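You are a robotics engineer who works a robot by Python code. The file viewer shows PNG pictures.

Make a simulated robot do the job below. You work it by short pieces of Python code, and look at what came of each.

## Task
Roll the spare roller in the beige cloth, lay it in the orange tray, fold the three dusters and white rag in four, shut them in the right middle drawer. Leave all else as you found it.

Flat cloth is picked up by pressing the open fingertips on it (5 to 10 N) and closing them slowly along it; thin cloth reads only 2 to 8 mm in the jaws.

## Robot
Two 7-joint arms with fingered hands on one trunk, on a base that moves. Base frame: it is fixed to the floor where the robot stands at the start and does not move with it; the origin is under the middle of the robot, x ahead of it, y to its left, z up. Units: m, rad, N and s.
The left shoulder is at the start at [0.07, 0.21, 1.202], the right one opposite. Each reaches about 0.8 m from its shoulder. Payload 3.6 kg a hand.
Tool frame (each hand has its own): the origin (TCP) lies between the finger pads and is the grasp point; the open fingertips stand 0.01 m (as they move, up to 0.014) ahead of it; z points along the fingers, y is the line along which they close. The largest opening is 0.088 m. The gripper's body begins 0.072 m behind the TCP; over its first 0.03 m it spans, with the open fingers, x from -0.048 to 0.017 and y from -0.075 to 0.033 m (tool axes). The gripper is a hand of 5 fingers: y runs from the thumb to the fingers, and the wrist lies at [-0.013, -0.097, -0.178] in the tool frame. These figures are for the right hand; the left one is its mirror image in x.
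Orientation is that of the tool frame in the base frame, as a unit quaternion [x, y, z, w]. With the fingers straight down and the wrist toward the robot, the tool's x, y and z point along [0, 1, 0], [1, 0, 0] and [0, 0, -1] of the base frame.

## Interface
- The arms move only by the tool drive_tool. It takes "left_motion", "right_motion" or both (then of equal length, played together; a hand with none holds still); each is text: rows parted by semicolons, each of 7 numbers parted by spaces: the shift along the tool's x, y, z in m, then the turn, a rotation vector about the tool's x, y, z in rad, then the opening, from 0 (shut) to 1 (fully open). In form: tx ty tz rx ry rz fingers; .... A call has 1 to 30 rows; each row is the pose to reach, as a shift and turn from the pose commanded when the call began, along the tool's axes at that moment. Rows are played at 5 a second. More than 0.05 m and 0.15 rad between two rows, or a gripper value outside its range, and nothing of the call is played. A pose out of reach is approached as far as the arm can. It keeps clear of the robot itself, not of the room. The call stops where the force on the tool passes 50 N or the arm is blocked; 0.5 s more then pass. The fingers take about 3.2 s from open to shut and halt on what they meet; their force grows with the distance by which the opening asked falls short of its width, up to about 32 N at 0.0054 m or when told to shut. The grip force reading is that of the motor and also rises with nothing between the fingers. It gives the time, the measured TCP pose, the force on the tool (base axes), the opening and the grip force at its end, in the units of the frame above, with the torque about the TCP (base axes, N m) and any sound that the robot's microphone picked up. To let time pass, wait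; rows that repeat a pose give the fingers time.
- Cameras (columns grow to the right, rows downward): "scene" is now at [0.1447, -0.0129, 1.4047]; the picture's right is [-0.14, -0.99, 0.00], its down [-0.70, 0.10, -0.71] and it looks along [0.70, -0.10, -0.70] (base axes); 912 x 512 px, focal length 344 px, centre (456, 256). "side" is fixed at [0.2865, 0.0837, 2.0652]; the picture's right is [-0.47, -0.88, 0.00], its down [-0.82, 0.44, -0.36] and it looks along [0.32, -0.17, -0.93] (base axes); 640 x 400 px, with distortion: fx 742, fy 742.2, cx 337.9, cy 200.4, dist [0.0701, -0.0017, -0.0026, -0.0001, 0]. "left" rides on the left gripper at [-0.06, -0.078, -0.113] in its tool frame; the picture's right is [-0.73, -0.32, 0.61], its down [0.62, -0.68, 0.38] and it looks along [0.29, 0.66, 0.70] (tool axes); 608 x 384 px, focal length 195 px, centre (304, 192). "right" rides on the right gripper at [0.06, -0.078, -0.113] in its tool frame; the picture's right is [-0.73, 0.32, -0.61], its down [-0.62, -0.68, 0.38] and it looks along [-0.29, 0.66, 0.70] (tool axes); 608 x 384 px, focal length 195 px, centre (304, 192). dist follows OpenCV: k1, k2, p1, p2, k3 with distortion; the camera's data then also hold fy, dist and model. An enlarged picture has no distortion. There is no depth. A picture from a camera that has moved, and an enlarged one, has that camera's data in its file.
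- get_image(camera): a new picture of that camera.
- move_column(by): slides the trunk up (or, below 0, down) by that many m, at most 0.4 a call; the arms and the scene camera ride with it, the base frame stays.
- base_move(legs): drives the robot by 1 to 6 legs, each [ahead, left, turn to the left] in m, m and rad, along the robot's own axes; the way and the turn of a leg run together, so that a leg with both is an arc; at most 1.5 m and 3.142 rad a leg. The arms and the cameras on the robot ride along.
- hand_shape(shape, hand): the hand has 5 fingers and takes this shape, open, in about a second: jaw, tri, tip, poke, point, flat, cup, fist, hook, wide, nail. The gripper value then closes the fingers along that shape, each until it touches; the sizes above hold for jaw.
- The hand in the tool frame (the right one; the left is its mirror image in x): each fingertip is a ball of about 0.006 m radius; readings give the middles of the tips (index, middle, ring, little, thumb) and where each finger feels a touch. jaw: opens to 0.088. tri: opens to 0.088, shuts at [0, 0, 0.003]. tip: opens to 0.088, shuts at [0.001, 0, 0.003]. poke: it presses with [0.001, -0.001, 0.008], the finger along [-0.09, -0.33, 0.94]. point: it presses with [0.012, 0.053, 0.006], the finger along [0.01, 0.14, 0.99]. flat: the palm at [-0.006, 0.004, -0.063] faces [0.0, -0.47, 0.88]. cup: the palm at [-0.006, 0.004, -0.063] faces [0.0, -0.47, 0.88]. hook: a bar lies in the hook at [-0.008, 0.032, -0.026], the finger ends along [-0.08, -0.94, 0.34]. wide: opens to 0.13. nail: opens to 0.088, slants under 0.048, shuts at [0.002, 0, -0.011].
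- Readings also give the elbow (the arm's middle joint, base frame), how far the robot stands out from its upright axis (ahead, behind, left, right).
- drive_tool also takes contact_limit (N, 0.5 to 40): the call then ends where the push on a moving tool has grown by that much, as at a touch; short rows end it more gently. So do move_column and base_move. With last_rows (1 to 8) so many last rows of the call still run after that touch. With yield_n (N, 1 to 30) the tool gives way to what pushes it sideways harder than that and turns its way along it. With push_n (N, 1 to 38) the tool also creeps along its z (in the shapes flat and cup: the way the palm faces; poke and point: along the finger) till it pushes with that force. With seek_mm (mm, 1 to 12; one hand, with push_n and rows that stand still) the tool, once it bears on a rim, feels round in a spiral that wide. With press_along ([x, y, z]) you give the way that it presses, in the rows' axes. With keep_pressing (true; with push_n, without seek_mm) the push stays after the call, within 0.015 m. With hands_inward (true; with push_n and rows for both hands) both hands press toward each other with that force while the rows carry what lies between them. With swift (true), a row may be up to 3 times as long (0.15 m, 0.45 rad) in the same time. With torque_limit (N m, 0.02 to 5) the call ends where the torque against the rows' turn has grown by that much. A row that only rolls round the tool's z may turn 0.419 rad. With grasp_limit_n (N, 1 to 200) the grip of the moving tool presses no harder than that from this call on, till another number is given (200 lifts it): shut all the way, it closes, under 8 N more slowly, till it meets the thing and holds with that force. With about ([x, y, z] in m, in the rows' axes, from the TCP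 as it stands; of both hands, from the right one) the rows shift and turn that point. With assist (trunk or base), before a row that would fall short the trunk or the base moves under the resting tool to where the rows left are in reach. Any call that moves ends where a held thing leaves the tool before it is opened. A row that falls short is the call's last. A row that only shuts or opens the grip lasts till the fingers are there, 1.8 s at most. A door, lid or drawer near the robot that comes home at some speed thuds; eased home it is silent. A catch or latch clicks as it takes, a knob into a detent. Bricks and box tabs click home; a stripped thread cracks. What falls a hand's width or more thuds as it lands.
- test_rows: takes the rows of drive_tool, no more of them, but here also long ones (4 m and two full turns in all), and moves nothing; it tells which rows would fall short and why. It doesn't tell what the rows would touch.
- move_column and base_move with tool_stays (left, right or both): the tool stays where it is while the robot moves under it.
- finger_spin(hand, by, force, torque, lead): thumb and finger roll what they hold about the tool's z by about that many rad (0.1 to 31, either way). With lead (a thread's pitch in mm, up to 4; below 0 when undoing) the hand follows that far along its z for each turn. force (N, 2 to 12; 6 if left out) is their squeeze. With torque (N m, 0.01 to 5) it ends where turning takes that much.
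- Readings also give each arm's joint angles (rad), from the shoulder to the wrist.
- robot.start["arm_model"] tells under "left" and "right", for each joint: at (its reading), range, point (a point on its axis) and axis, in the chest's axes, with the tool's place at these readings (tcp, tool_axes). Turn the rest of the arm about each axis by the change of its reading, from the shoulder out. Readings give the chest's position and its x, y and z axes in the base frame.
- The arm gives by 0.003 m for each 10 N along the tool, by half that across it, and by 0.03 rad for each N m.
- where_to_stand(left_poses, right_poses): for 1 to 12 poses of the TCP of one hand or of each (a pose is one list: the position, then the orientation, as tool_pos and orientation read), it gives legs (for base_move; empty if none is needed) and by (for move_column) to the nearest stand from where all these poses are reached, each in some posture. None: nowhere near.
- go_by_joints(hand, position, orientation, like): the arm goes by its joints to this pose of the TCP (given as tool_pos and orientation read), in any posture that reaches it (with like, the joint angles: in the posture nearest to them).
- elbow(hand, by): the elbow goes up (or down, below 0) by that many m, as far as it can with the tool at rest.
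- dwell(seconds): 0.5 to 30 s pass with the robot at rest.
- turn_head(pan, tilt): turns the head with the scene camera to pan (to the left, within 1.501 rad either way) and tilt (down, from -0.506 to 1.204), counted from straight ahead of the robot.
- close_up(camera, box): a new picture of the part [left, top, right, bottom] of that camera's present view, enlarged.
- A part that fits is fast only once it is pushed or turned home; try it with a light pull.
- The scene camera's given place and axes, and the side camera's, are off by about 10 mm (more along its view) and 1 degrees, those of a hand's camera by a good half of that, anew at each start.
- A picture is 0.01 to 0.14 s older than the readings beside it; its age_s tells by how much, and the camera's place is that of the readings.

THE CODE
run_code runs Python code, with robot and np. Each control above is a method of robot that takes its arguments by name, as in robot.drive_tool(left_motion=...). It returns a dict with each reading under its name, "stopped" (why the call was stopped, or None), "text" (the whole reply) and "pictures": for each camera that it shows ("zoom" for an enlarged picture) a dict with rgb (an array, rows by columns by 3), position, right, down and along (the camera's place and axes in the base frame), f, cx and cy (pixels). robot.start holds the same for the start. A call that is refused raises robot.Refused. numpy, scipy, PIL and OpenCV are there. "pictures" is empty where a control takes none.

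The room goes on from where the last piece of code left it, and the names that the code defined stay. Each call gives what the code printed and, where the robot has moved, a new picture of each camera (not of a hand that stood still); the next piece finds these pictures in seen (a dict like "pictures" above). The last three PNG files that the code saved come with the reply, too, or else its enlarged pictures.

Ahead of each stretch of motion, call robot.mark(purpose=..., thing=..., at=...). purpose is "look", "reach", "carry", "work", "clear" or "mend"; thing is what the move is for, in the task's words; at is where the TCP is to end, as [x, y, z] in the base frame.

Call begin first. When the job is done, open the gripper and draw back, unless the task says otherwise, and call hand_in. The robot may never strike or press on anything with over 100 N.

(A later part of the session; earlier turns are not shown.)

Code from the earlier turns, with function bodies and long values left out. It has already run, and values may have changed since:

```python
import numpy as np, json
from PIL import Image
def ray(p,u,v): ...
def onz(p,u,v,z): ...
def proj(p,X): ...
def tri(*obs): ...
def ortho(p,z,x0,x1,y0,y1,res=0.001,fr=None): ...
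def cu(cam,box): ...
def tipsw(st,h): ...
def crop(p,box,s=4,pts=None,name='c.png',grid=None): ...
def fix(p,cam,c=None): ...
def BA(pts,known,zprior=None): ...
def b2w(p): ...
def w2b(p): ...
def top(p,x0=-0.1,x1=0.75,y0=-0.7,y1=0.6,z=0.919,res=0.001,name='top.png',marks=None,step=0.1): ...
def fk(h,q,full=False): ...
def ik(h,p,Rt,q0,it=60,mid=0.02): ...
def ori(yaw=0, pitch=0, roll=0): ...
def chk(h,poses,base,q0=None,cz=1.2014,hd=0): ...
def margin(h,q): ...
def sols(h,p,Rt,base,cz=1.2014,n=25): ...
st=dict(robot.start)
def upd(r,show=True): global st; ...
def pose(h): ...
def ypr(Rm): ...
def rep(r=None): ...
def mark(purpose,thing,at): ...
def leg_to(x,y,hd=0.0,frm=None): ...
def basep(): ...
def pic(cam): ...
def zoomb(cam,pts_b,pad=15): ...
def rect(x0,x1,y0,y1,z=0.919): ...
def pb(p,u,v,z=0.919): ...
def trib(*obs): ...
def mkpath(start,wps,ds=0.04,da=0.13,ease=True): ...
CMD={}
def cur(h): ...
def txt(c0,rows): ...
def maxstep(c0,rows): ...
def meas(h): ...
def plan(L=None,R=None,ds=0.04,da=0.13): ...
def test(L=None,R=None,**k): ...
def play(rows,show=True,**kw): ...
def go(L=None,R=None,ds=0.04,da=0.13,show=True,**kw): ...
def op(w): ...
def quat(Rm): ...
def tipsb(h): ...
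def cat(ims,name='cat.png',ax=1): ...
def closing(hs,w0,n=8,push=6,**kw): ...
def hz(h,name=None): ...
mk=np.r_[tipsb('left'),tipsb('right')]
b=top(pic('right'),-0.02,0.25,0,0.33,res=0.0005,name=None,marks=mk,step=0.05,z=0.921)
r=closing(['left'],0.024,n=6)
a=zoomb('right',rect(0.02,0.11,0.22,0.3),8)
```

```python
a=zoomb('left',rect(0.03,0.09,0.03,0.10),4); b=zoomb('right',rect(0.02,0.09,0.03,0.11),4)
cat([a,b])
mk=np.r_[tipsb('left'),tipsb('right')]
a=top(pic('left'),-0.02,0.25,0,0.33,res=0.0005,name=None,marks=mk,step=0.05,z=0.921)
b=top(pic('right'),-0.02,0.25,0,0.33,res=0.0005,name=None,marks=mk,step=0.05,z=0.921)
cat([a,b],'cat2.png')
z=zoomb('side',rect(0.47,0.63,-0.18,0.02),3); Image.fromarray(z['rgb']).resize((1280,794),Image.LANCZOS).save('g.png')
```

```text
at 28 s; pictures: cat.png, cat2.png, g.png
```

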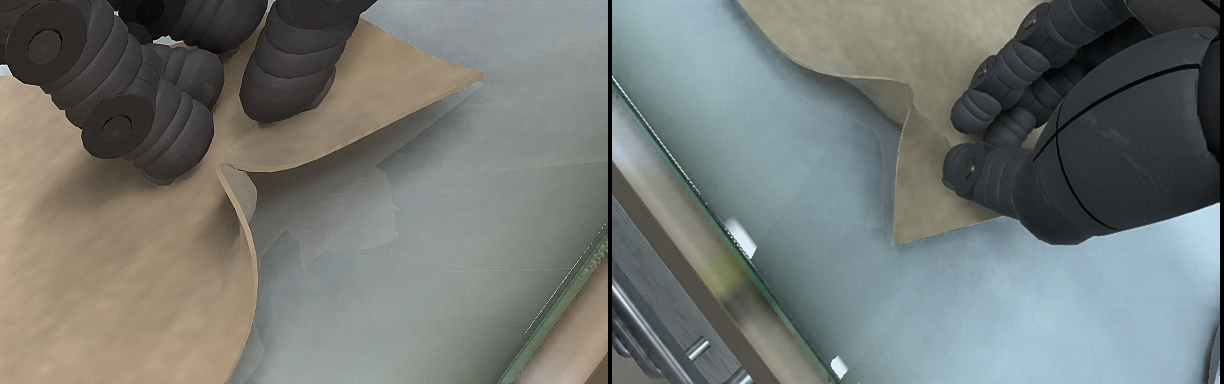

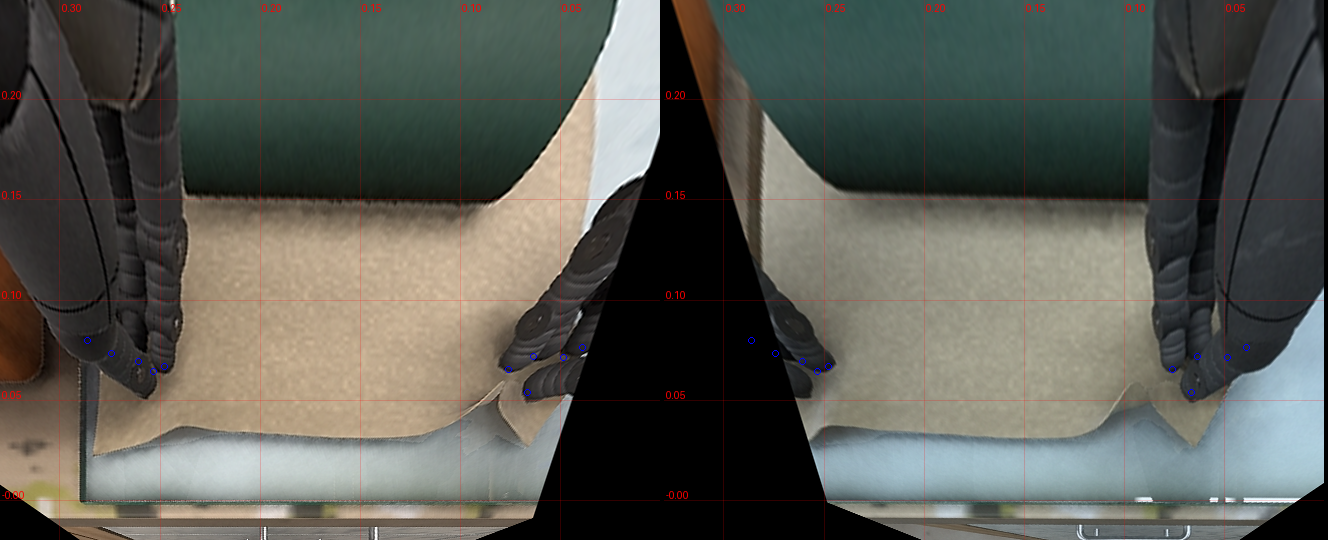

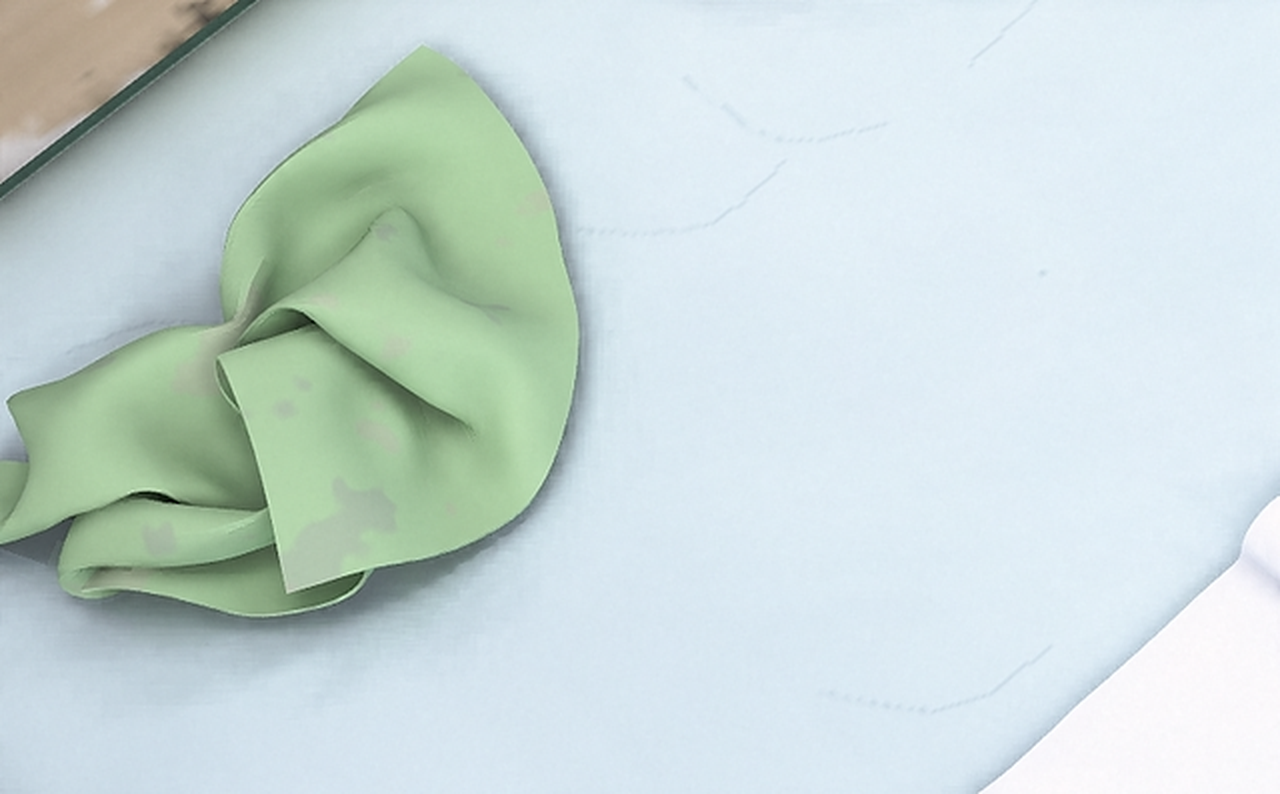

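```python
mark('mend','beige cloth',(0.072,0.252,0.93))
pL,RL,_=meas('left')
oL=ori(-15,1)
tL=np.array([0.074,0.253,0.934])
r=go(L=[(pL+[0,0,0.012],RL,op(0.012),2),(tL+[0,0,0.008],oL,op(0.07),1)],show=False)
print(st['left_width'])
r=play({'left':[(tL+[0,0,0.003],oL,op(0.07))]*3+[(tL,oL,op(0.07))]*6},push_n=7)
print(tipsb('left'),st['left_wrist_torque'],st['left_fingertips'])
top(pic('right'),-0.02,0.25,0,0.33,res=0.0005,name='t1.png',marks=tipsb('left'),step=0.05,z=0.921)
```

```text
0.0644
t=31.4 stop=None base=[-0.393  0.101 -0.   ] cz=1.201
  L p=[0.0745 0.2527 0.9299] ypr=[-14.8   0.5  -0.3] w=0.0706 g=0.3 F=[-0.6 -0.   7.7] q=[1.71, 0.93, -2.08, 2.21, 0.71, -0.95, 1.37]
  R p=[0.06   0.0693 0.9302] ypr=[19.9  0.1  0.1] w=0.0059 g=0.9 F=[-0.5  0.3  2.4] q=[1.79, 0.49, -2.14, 2.14, 0.74, -1.01, 1.66]
  | left_mean force: [0.25, -0.08, 10.16] | right_mean force: [-0.11, 0.08, 1.32] | left joints allow a turn about the tool's z of: [0.524, -2.094]
[[0.1115 0.2375 0.9261]
 [0.1152 0.2508 0.927 ]
 [0.1205 0.2642 0.9294]
 [0.1217 0.2773 0.9423]
 [0.0353 0.2644 0.9267]] [0.07, -0.16, 0.04] [[-0.0052, 0.0396, 0.0042], [0.0086, 0.0398, 0.0032], [0.0229, 0.0415, 0.0007], [0.0358, 0.0394, -0.0123], [0.0013, -0.0409, 0.0029]]
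at 32 s; pictures: scene, left, side, t1.png
```

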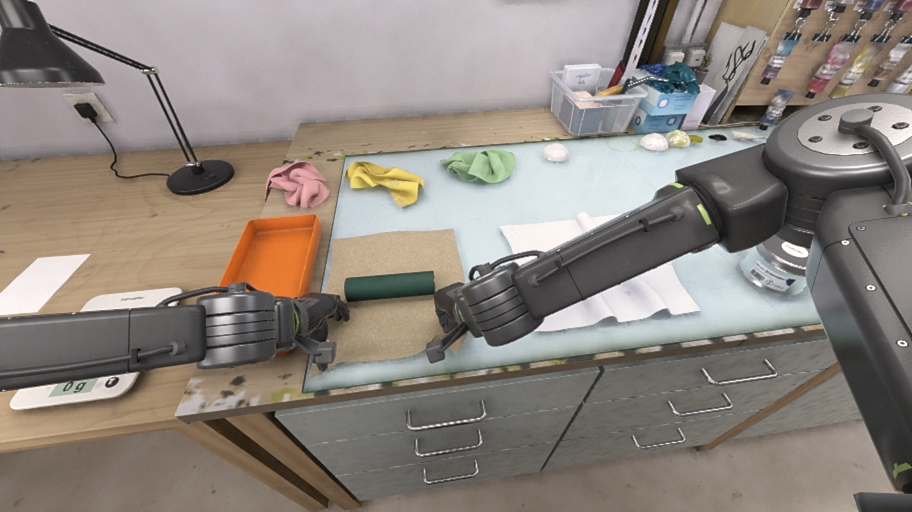

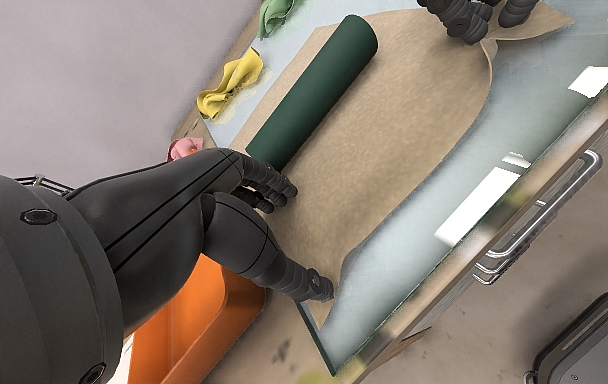

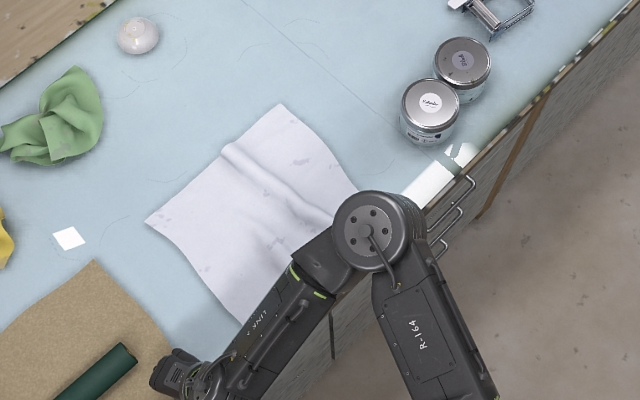

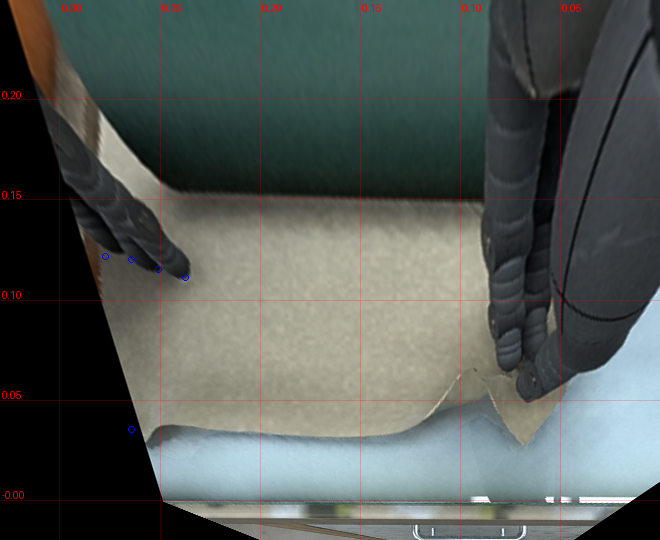

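```python
pL,RL,_=meas('left'); oL=ori(-15,2)
r=play({'left':[(pL,oL,op(0.07))]+[(pL,oL,0)]*8},push_n=7)
print(st['left_fingertips'],st['left_wrist_torque'])
a=zoomb('right',rect(0.02,0.12,0.21,0.3)+[(0.07,0.25,0.97)],8)
cat([hz('left'),a])
```

```text
t=36.5 stop=None base=[-0.393  0.101 -0.   ] cz=1.201
  L p=[0.0741 0.2529 0.9293] ypr=[-15.    2.7  -0.1] w=0.0000 g=32.0 F=[0.1 0.2 7.2] q=[1.69, 0.95, -2.07, 2.23, 0.63, -0.96, 1.4]
  R p=[0.0598 0.0695 0.9303] ypr=[19.9  0.3 -0. ] w=0.0059 g=1.0 F=[0.1 0.6 1.4] q=[1.79, 0.49, -2.14, 2.14, 0.74, -1.01, 1.66]
  | left_mean force: [-0.05, 0.1, 6.46] | right_mean force: [-0.31, 0.37, 1.25] | left joints allow a turn about the tool's z of: [0.698, -2.094]
[[-0.0045, -0.0041, 0.0014], [0.0092, -0.0073, 0.0008], [0.0241, -0.0024, 0.0005], [0.0358, 0.0005, -0.0109], [-0.0008, -0.0148, 0.0008]] [-0.05, 0.1, -0.01]
at 37 s; pictures: scene, left, side, cat.png
```

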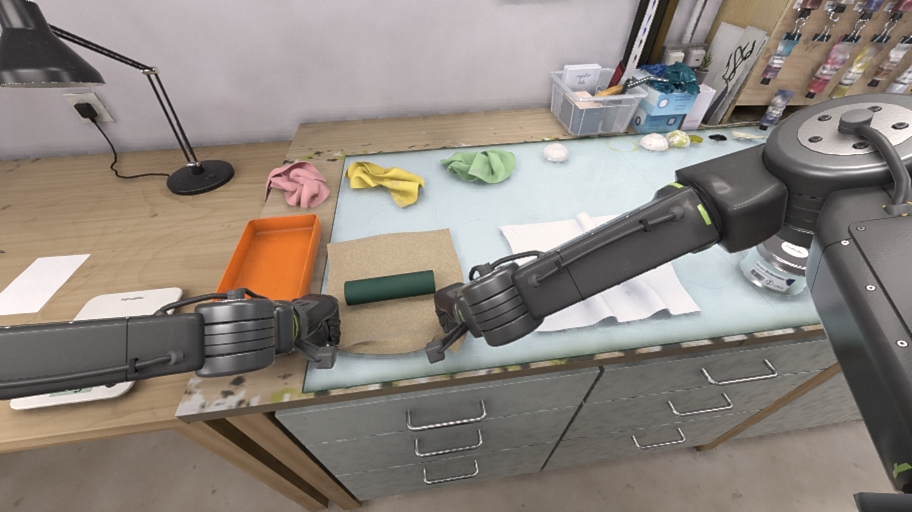

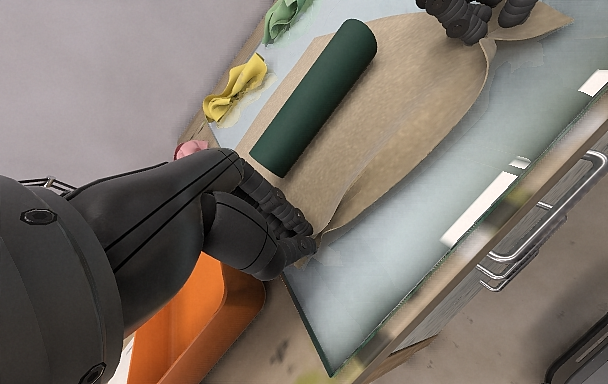

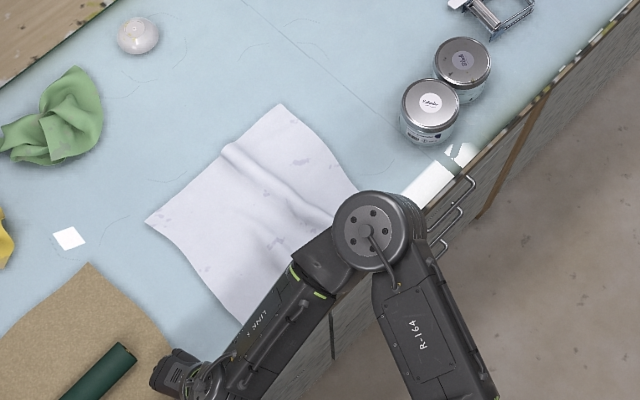

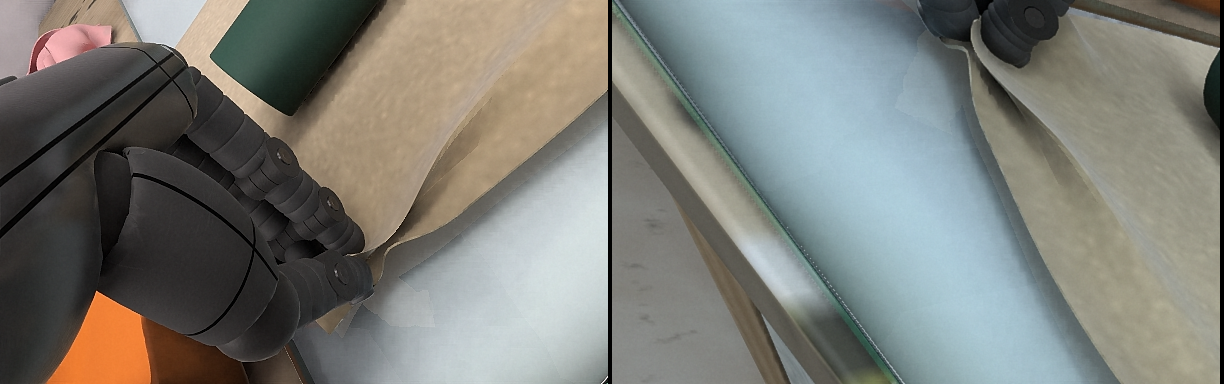

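```python
pL,RL,_=meas('left'); pR,RR,_=meas('right')
oR=ori(10,1.5); tR=np.array([0.077,0.070,0.942])
mark('mend','beige cloth',(0.077,0.07,0.93))
r=play({'left':[(pL+[0,0,0.005*min(i+1,3)],RL,0) for i in range(4)],'right':[(pR+[0,0,0.008],RR,op(0.008)),(pR+[0.004,0,0.014],ori(17,0.5),op(0.015)),(tR+[-0.005,0,0.002],ori(13,1),op(0.03)),(tR,oR,op(0.07))]})
a=zoomb('right',rect(0.02,0.12,0.21,0.3)+[(0.07,0.25,0.97)],8)
cat([hz('left'),a])
top(pic('left'),-0.02,0.25,0,0.33,res=0.0005,name='t1.png',marks=tipsb('right'),step=0.05,z=0.921)
```

```text
t=37.9 stop=None base=[-0.392  0.102 -0.   ] cz=1.201
  L p=[0.0735 0.2532 0.9421] ypr=[-15.    2.6  -0.1] w=0.0000 g=32.5 F=[-0.3 -0.6  0. ] q=[1.72, 0.96, -2.06, 2.25, 0.68, -0.98, 1.38]
  R p=[0.0773 0.0706 0.942 ] ypr=[9.8 1.3 0. ] w=0.0692 g=0.0 F=[-0.5 -0.3  0.4] q=[1.79, 0.46, -2.09, 2.11, 0.78, -1.14, 1.77]
  | left joints allow a turn about the tool's z of: [0.524, -2.094] | right joints allow a turn about the tool's z of: [2.094, -0.873]
at 38 s; pictures: scene, right, left, side, cat.png, t1.png
```

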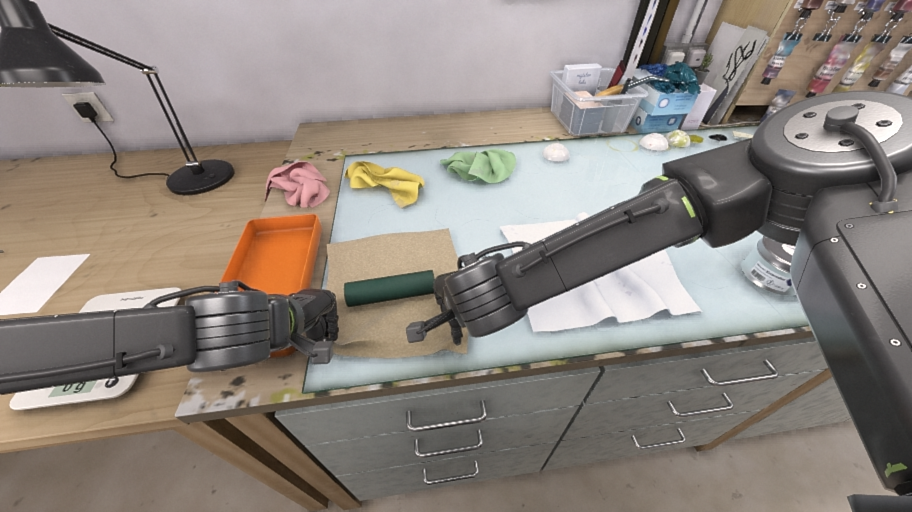

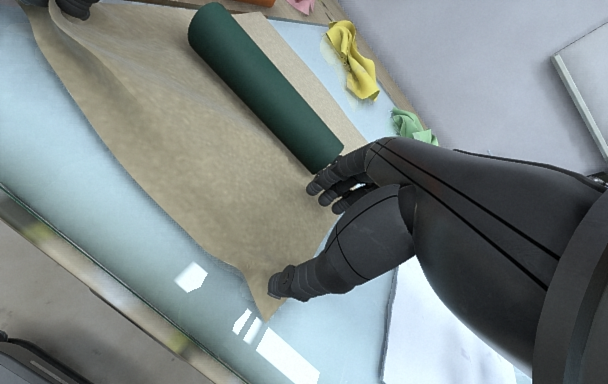

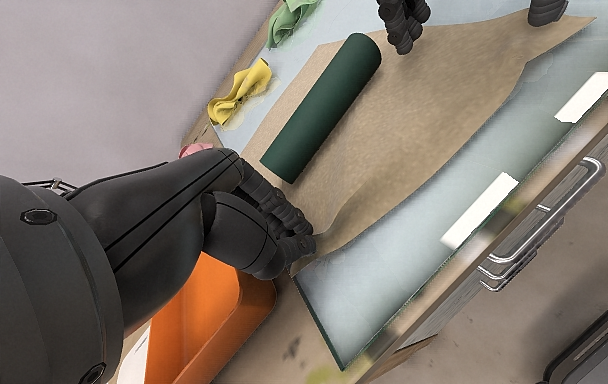

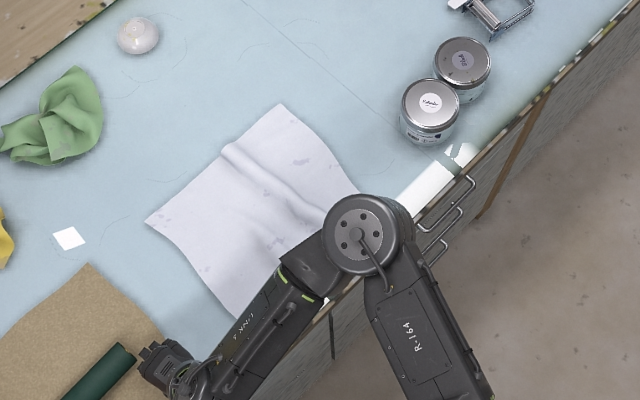

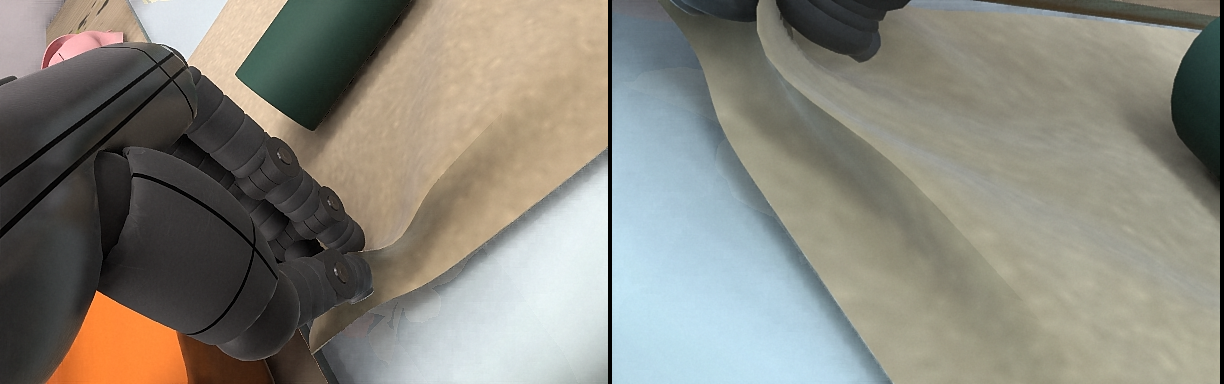

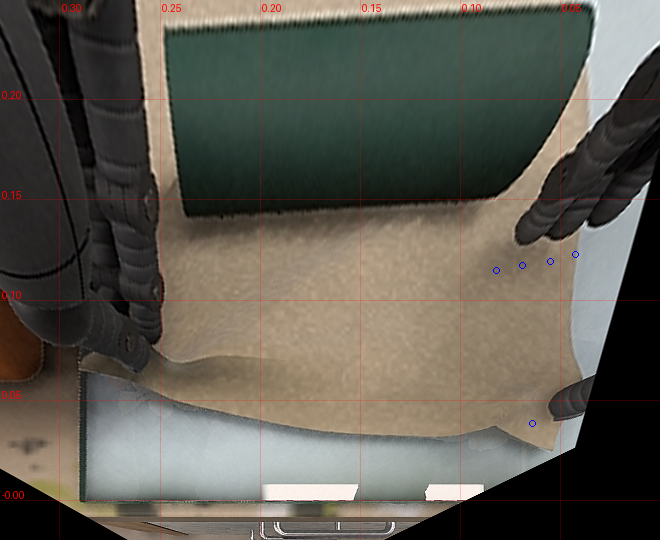

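```python
tR=np.array([0.076,0.069,0.932]); oR=ori(10,2)
r=play({'right':[(tR+[0,0,0.003],oR,op(0.07))]+[(tR,oR,op(0.07))]*4+[(tR,oR,0)]*4},push_n=7)
print(st['right_fingertips'],st['right_wrist_torque'])
a=zoomb('left',rect(0.02,0.12,0.02,0.11)+[(0.07,0.07,0.97)],8)
cat([hz('right'),a])
```

```text
t=42.7 stop=None base=[-0.393  0.102 -0.   ] cz=1.201
  L p=[0.0734 0.2532 0.9421] ypr=[-14.8   2.6  -0.1] w=0.0000 g=32.3 F=[ 0.2 -1.2 -0.2] q=[1.72, 0.96, -2.06, 2.25, 0.68, -0.98, 1.38]
  R p=[0.0761 0.0691 0.9306] ypr=[10.3  2.4  0.1] w=0.0000 g=32.1 F=[0.4 0.8 6.6] q=[1.75, 0.46, -2.1, 2.11, 0.71, -1.14, 1.79]
  | left_mean force: [0.55, -0.42, -0.29] | right_mean force: [-0.5, 0.28, 7.22] | right joints allow a turn about the tool's z of: [2.094, -0.873]
[[0.0057, 0.0002, 0.0024], [-0.0094, -0.001, 0.0033], [-0.0229, 0.0002, 0.0007], [-0.036, -0.0009, -0.0104], [-0.0005, -0.0107, 0.0021]] [-0.08, -0.04, 0.0]
at 43 s; pictures: scene, right, side, cat.png
```

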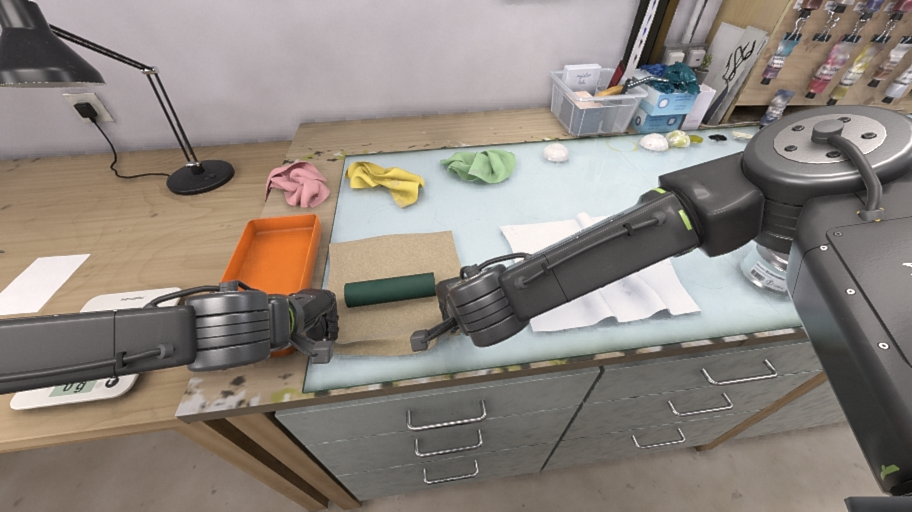

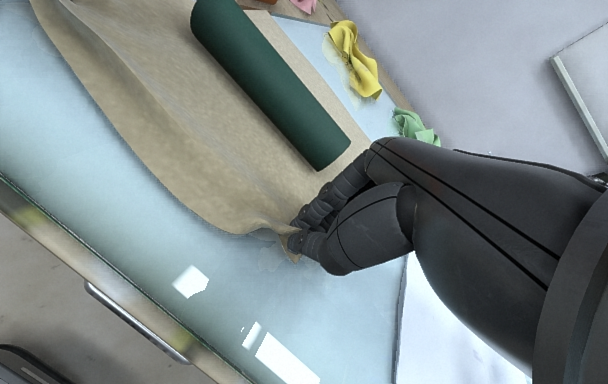

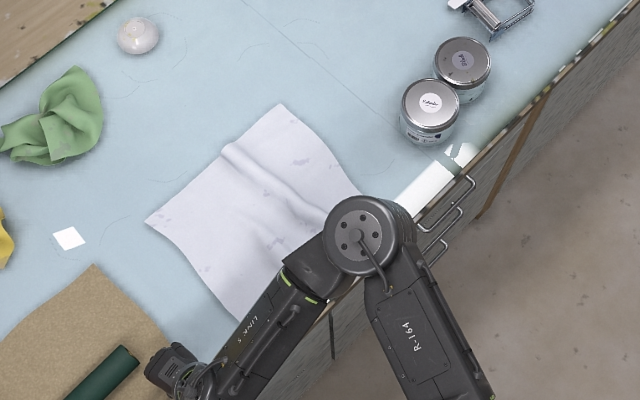

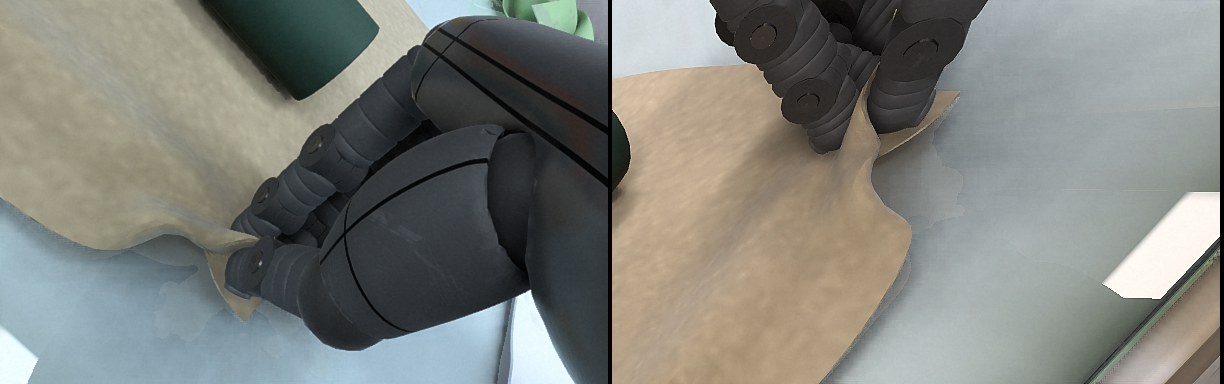

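```python
mark('work','beige cloth',(0.125,0.069,0.995))
pL,RL,_=meas('left'); pR,RR,_=meas('right')
WL=[((0.082,0.254,0.965),ori(-15,0),0,3),((0.120,0.255,0.995),ori(-15,-4),0,4)]
WR=[((0.084,0.068,0.960),ori(11,0),0,3),((0.124,0.067,0.995),ori(12,-4),0,4)]
r=go(WL,WR)
```

```text
t=44.9 stop=None base=[-0.392  0.102 -0.   ] cz=1.200
  L p=[0.1209 0.2543 0.9955] ypr=[-15.2  -3.8   0.2] w=0.0000 g=31.9 F=[ 0.1 -1.  -0.5] q=[1.89, 0.86, -2.02, 2.03, 1.14, -0.96, 1.08]
  R p=[0.1236 0.0664 0.9925] ypr=[11.9 -4.3  0. ] w=0.0000 g=32.4 F=[-0.3  0.3 -0.2] q=[1.9, 0.46, -2.03, 1.9, 1.15, -1.02, 1.42]
  | left joints allow a turn about the tool's z of: [1.92, -1.745] | right joints allow a turn about the tool's z of: [1.571, -1.92]
at 45 s; pictures: scene, right, left, side
```

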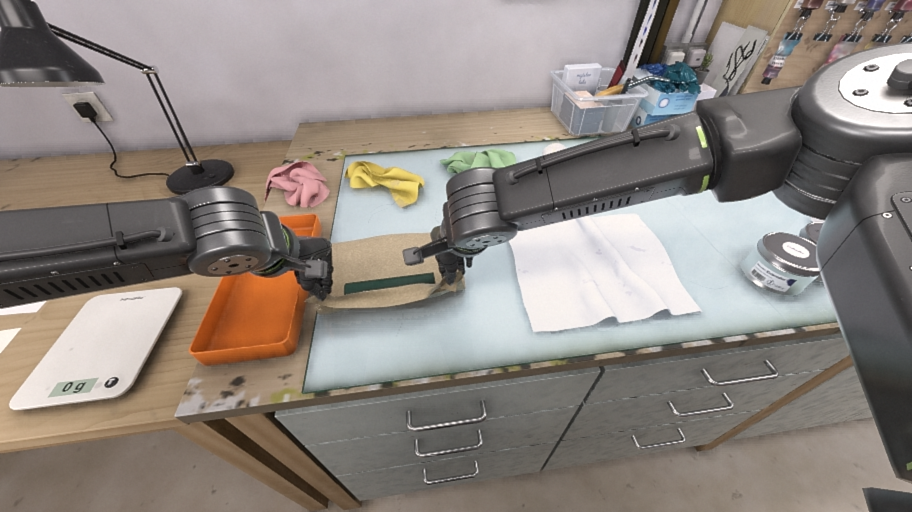

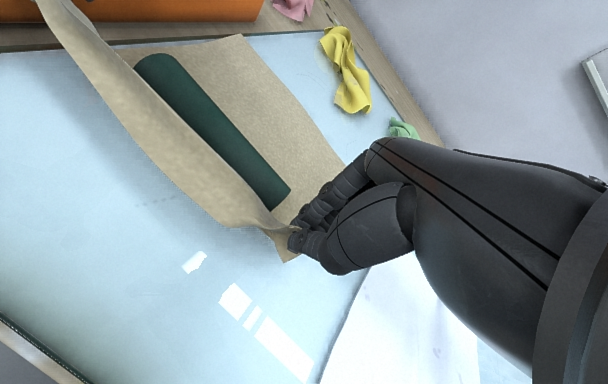

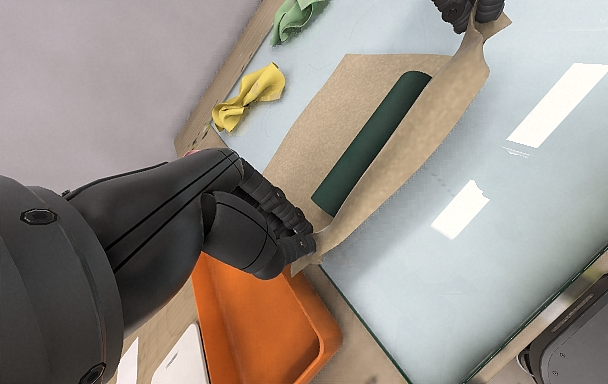

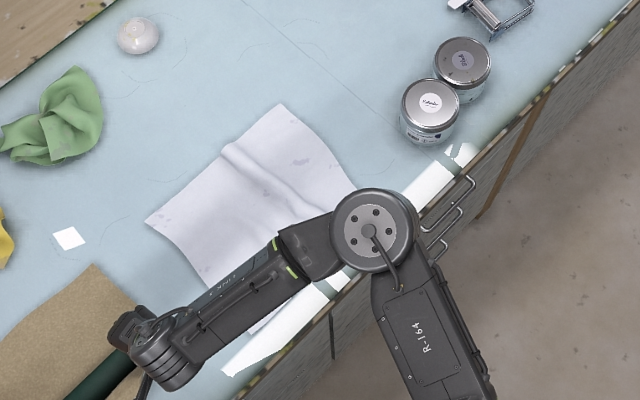

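```python
WL=[((0.16,0.255,0.992),ori(-14,-20),0,3),((0.195,0.255,0.972),ori(-12,-35),0,4)]
WR=[((0.163,0.067,0.992),ori(12,-20),0,3),((0.198,0.067,0.972),ori(12,-35),0,4)]
test(WL,WR)
```

```text
7 rows: every row is in reach
left fingertips at the last pose, as now bent (base frame): [[0.581, 0.443, 0.971], [0.577, 0.457, 0.974], [0.58, 0.471, 0.972], [0.586, 0.485, 0.979], [0.571, 0.446, 0.979]]
right fingertips at the last pose, as now bent (base frame): [[0.639, 0.273, 0.971], [0.645, 0.261, 0.969], [0.653, 0.249, 0.972], [0.666, 0.241, 0.98], [0.634, 0.266, 0.977]]
at 45 s; pictures: scene, side
```

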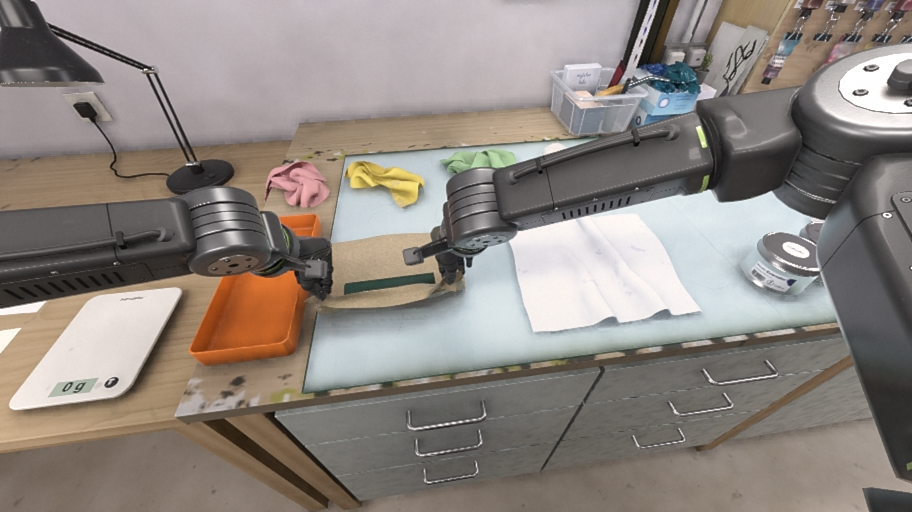

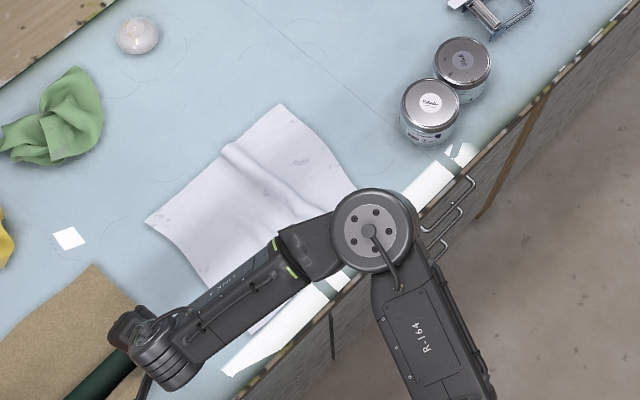

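```python
mark('work','beige cloth',(0.198,0.067,0.972))
r=go(WL,WR)
z=zoomb('scene',rect(0.08,0.34,0.0,0.32),10)
```

```text
t=47.7 stop=None base=[-0.391  0.102 -0.   ] cz=1.202
  L p=[0.1954 0.2547 0.9714] ypr=[-12.2 -35.    0.2] w=0.0000 g=31.4 F=[ 0.  -0.3  0.5] q=[1.72, 0.39, -1.99, 1.07, 1.85, -1.3, 0.41]
  R p=[0.1987 0.0664 0.9716] ypr=[ 11.7 -34.7  -0.3] w=0.0000 g=32.1 F=[-0.3 -1.5 -1.9] q=[1.68, 0.08, -1.94, 0.85, 1.87, -1.34, 0.51]
  | left joints allow a turn about the tool's z of: [0.698, -0.698] | right joints allow a turn about the tool's z of: [0.524, -0.524]
at 48 s; pictures: scene, right, left, side, 090_zoom.png
```

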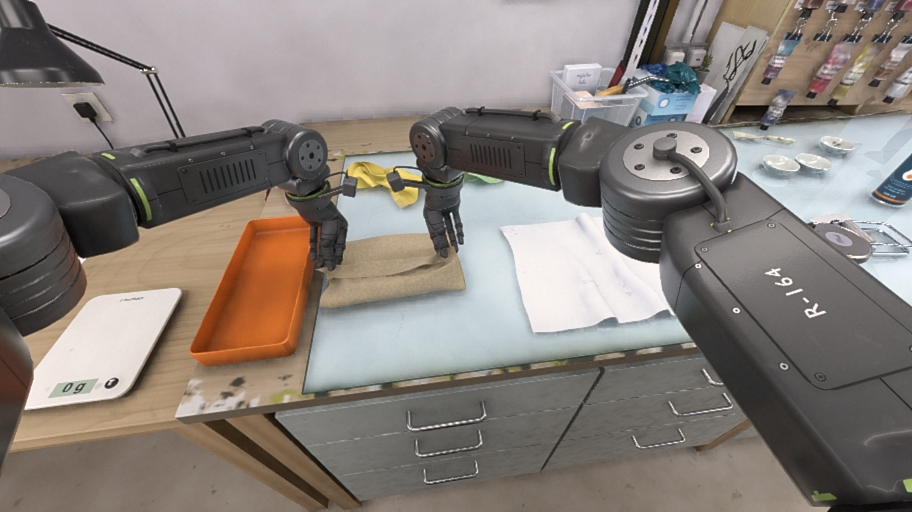

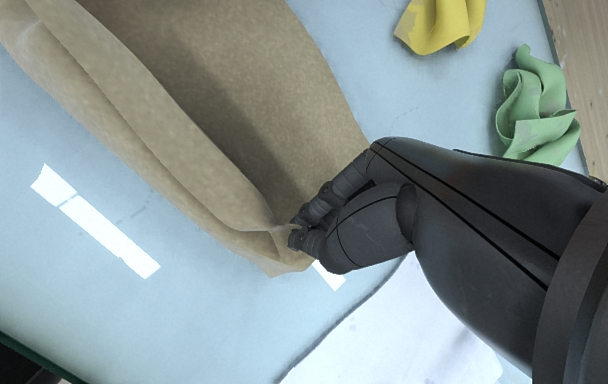

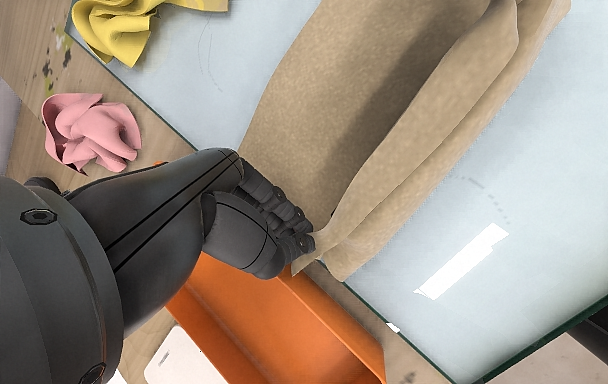

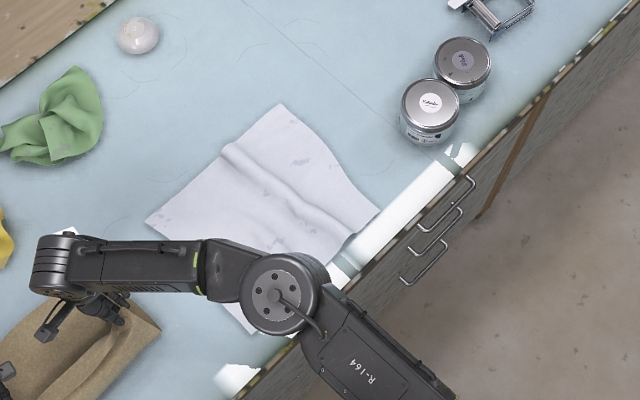

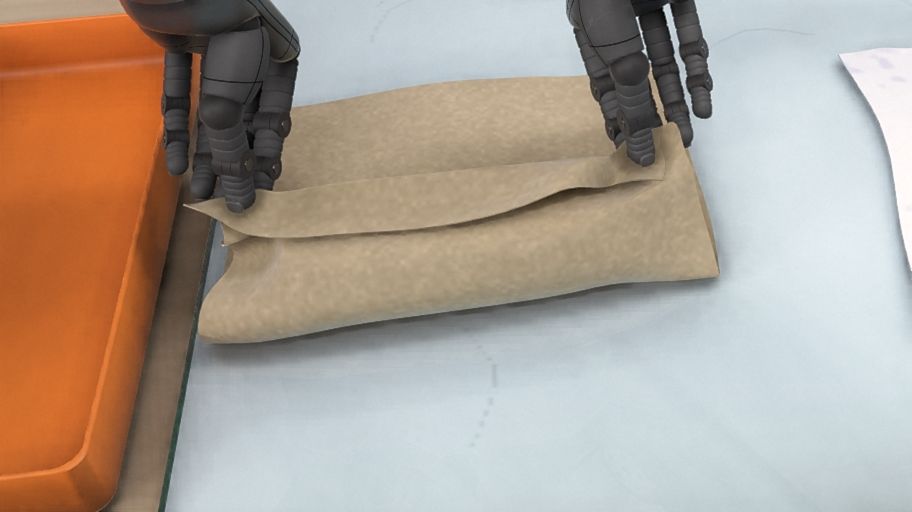

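```python
a=top(z,0.08,0.36,0,0.33,z=0.942,res=0.0005,name=None,step=0.05)
b=top(pic('side'),0.08,0.36,0,0.33,z=0.942,res=0.0005,name=None,step=0.05)
cat([a,b])
a=top(pic('left'),0.08,0.36,0,0.33,z=0.942,res=0.0005,name=None,step=0.05)
b=top(pic('right'),0.08,0.36,0,0.33,z=0.921,res=0.0005,name=None,step=0.05)
cat([a,b],'cat2.png')
```

```text
at 48 s; pictures: cat.png, cat2.png
```

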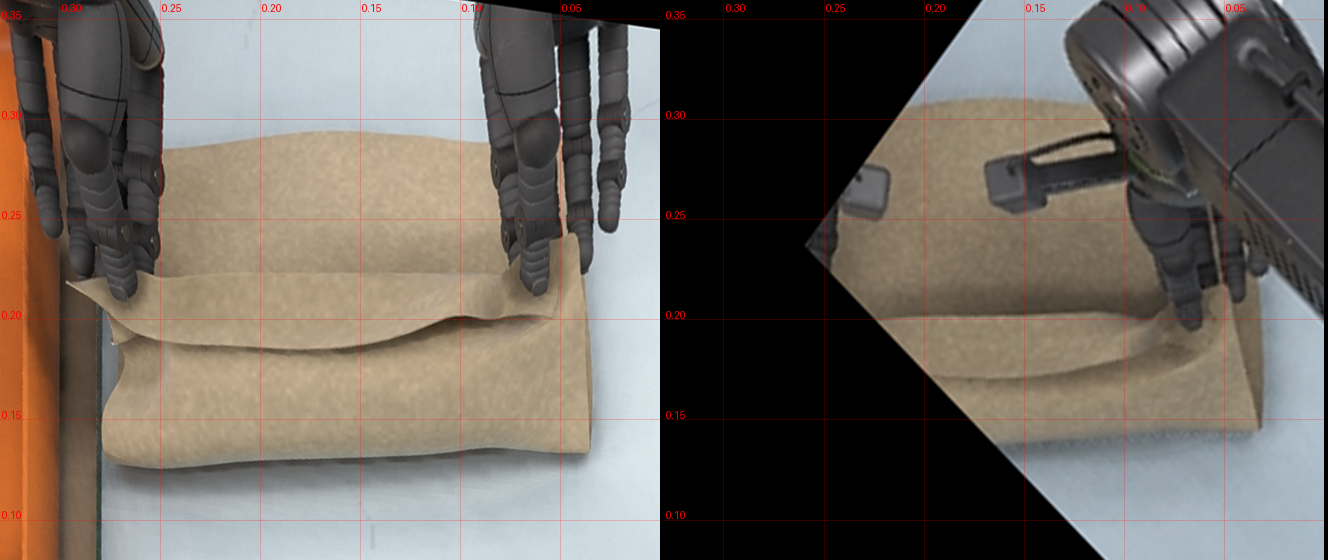

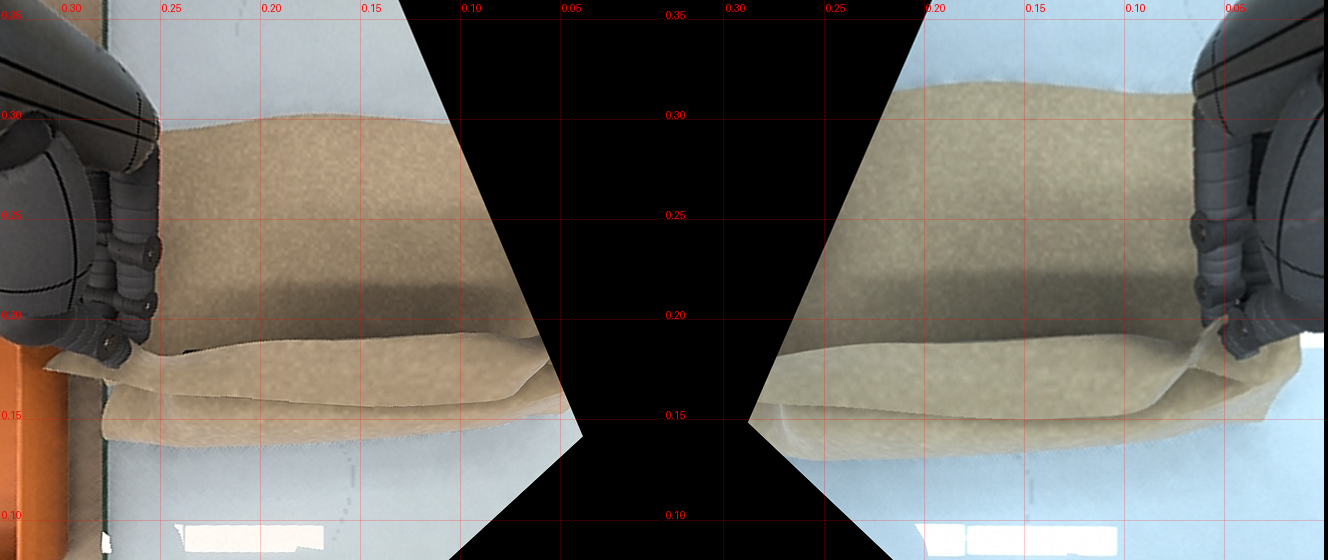

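```python
mark('work','beige cloth',(0.213,0.067,0.944))
WL=[((0.207,0.255,0.958),ori(-12,-33),0,2),((0.211,0.255,0.944),ori(-12,-30),0,2)]
WR=[((0.210,0.067,0.958),ori(12,-33),0,2),((0.214,0.067,0.944),ori(12,-30),0,2)]
r=go(WL,WR)
z=zoomb('scene',rect(0.08,0.34,0.0,0.32),10)
```

```text
t=49.6 stop=None base=[-0.391  0.102 -0.   ] cz=1.202
  L p=[0.2106 0.255  0.9439] ypr=[-11.8 -30.3  -0.1] w=0.0000 g=32.3 F=[-0.3 -0.1  0.2] q=[1.68, 0.4, -1.99, 1.07, 1.79, -1.18, 0.42]
  R p=[0.2129 0.0678 0.9444] ypr=[ 12.5 -30.5   0.4] w=0.0000 g=32.3 F=[ 0.8 -0.6 -1.1] q=[1.63, 0.09, -1.95, 0.84, 1.82, -1.23, 0.51]
  | left joints allow a turn about the tool's z of: [0.698, -0.873] | right joints allow a turn about the tool's z of: [0.524, -0.698]
at 50 s; pictures: scene, right, left, side, 097_zoom.png
```

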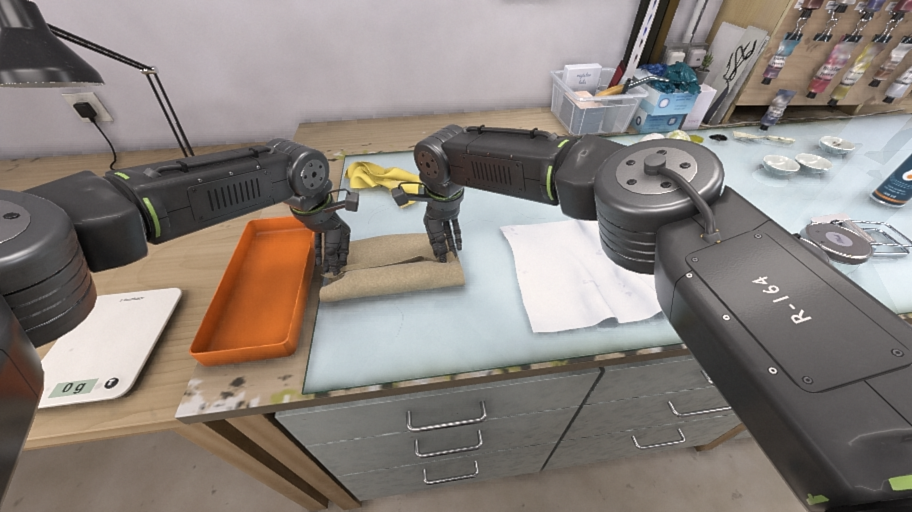

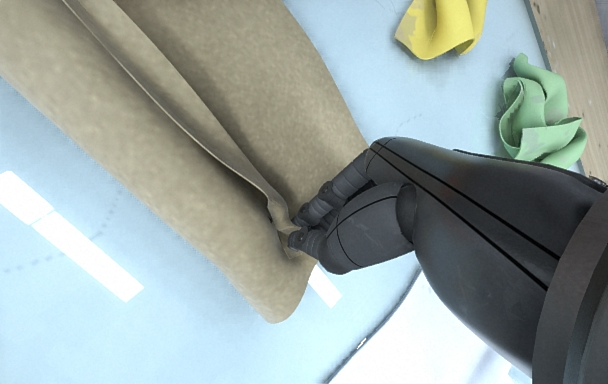

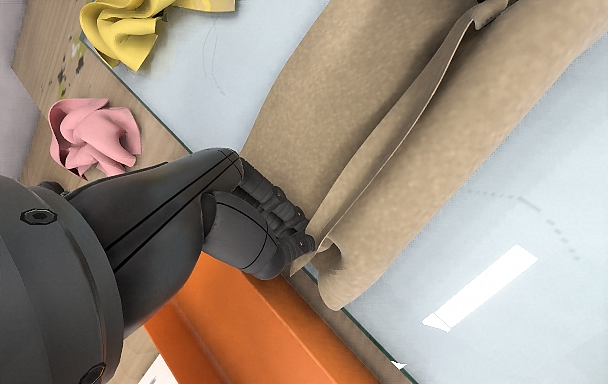

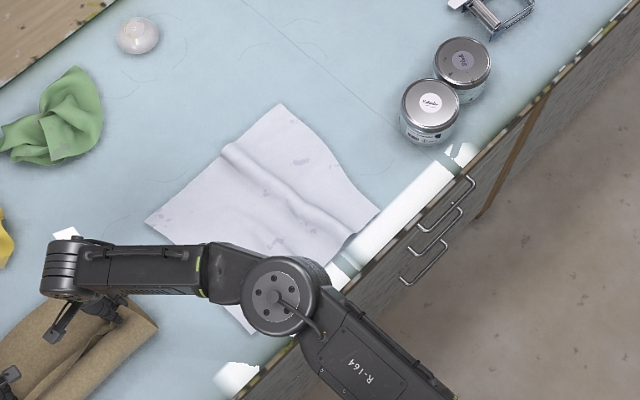

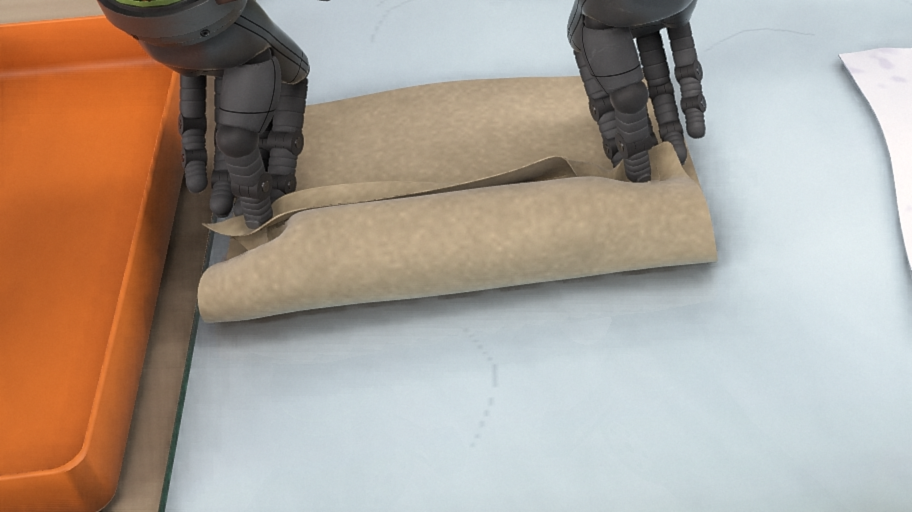

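```python
mark('clear','beige cloth',(0.10,0.17,1.03))
pL,RL,_=meas('left'); pR,RR,_=meas('right')
g=op(0.02)
WL=[(pL,RL,g,1),(pL+[0.022,-0.002,0.02],RL,g,3),(pL+[0.025,-0.01,0.07],ori(-10,-20),op(0.04),3),((0.11,0.18,1.03),ori(0,28),op(0.06),7)]
WR=[(pR,RR,g,1),(pR+[0.022,0.0,0.02],RR,g,3),(pR+[0.025,-0.03,0.07],ori(12,-20),op(0.04),3),((0.15,-0.17,1.09),ori(10,0),op(0.07),7)]
test(WL,WR)
r=go(WL,WR)
z=zoomb('scene',rect(0.08,0.34,0.0,0.32),10)
```

```text
14 rows: every row is in reach
left fingertips at the last pose, as now bent (base frame): [[0.525, 0.347, 1.027], [0.517, 0.359, 1.026], [0.516, 0.373, 1.029], [0.509, 0.385, 1.038], [0.514, 0.348, 1.023]]
right fingertips at the last pose, as now bent (base frame): [[0.664, 0.034, 1.087], [0.671, 0.021, 1.086], [0.676, 0.008, 1.089], [0.683, -0.003, 1.1], [0.658, 0.026, 1.088]]
Traceback (most recent call last):
  File "code37", line 8, in <module>
    r=go(WL,WR)
  File "code15", line 64, in go
    def go(L=None,R=None,ds=0.04,da=0.13,show=True,**kw): return play(plan(L,R,ds,da),show,**kw)
                                                                 ~~~~^^^^^^^^^^^^^^^^^^^^^^^^^^^
  File "code15", line 58, in play
    r=robot.drive_tool(**{h+'_motion':txt(meas(h),rw[a:b]) for h,rw in rows.items()},**kw)
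Refused: row 14 steps farther than a row can; nothing moved
at 50 s; pictures: scene, side
```

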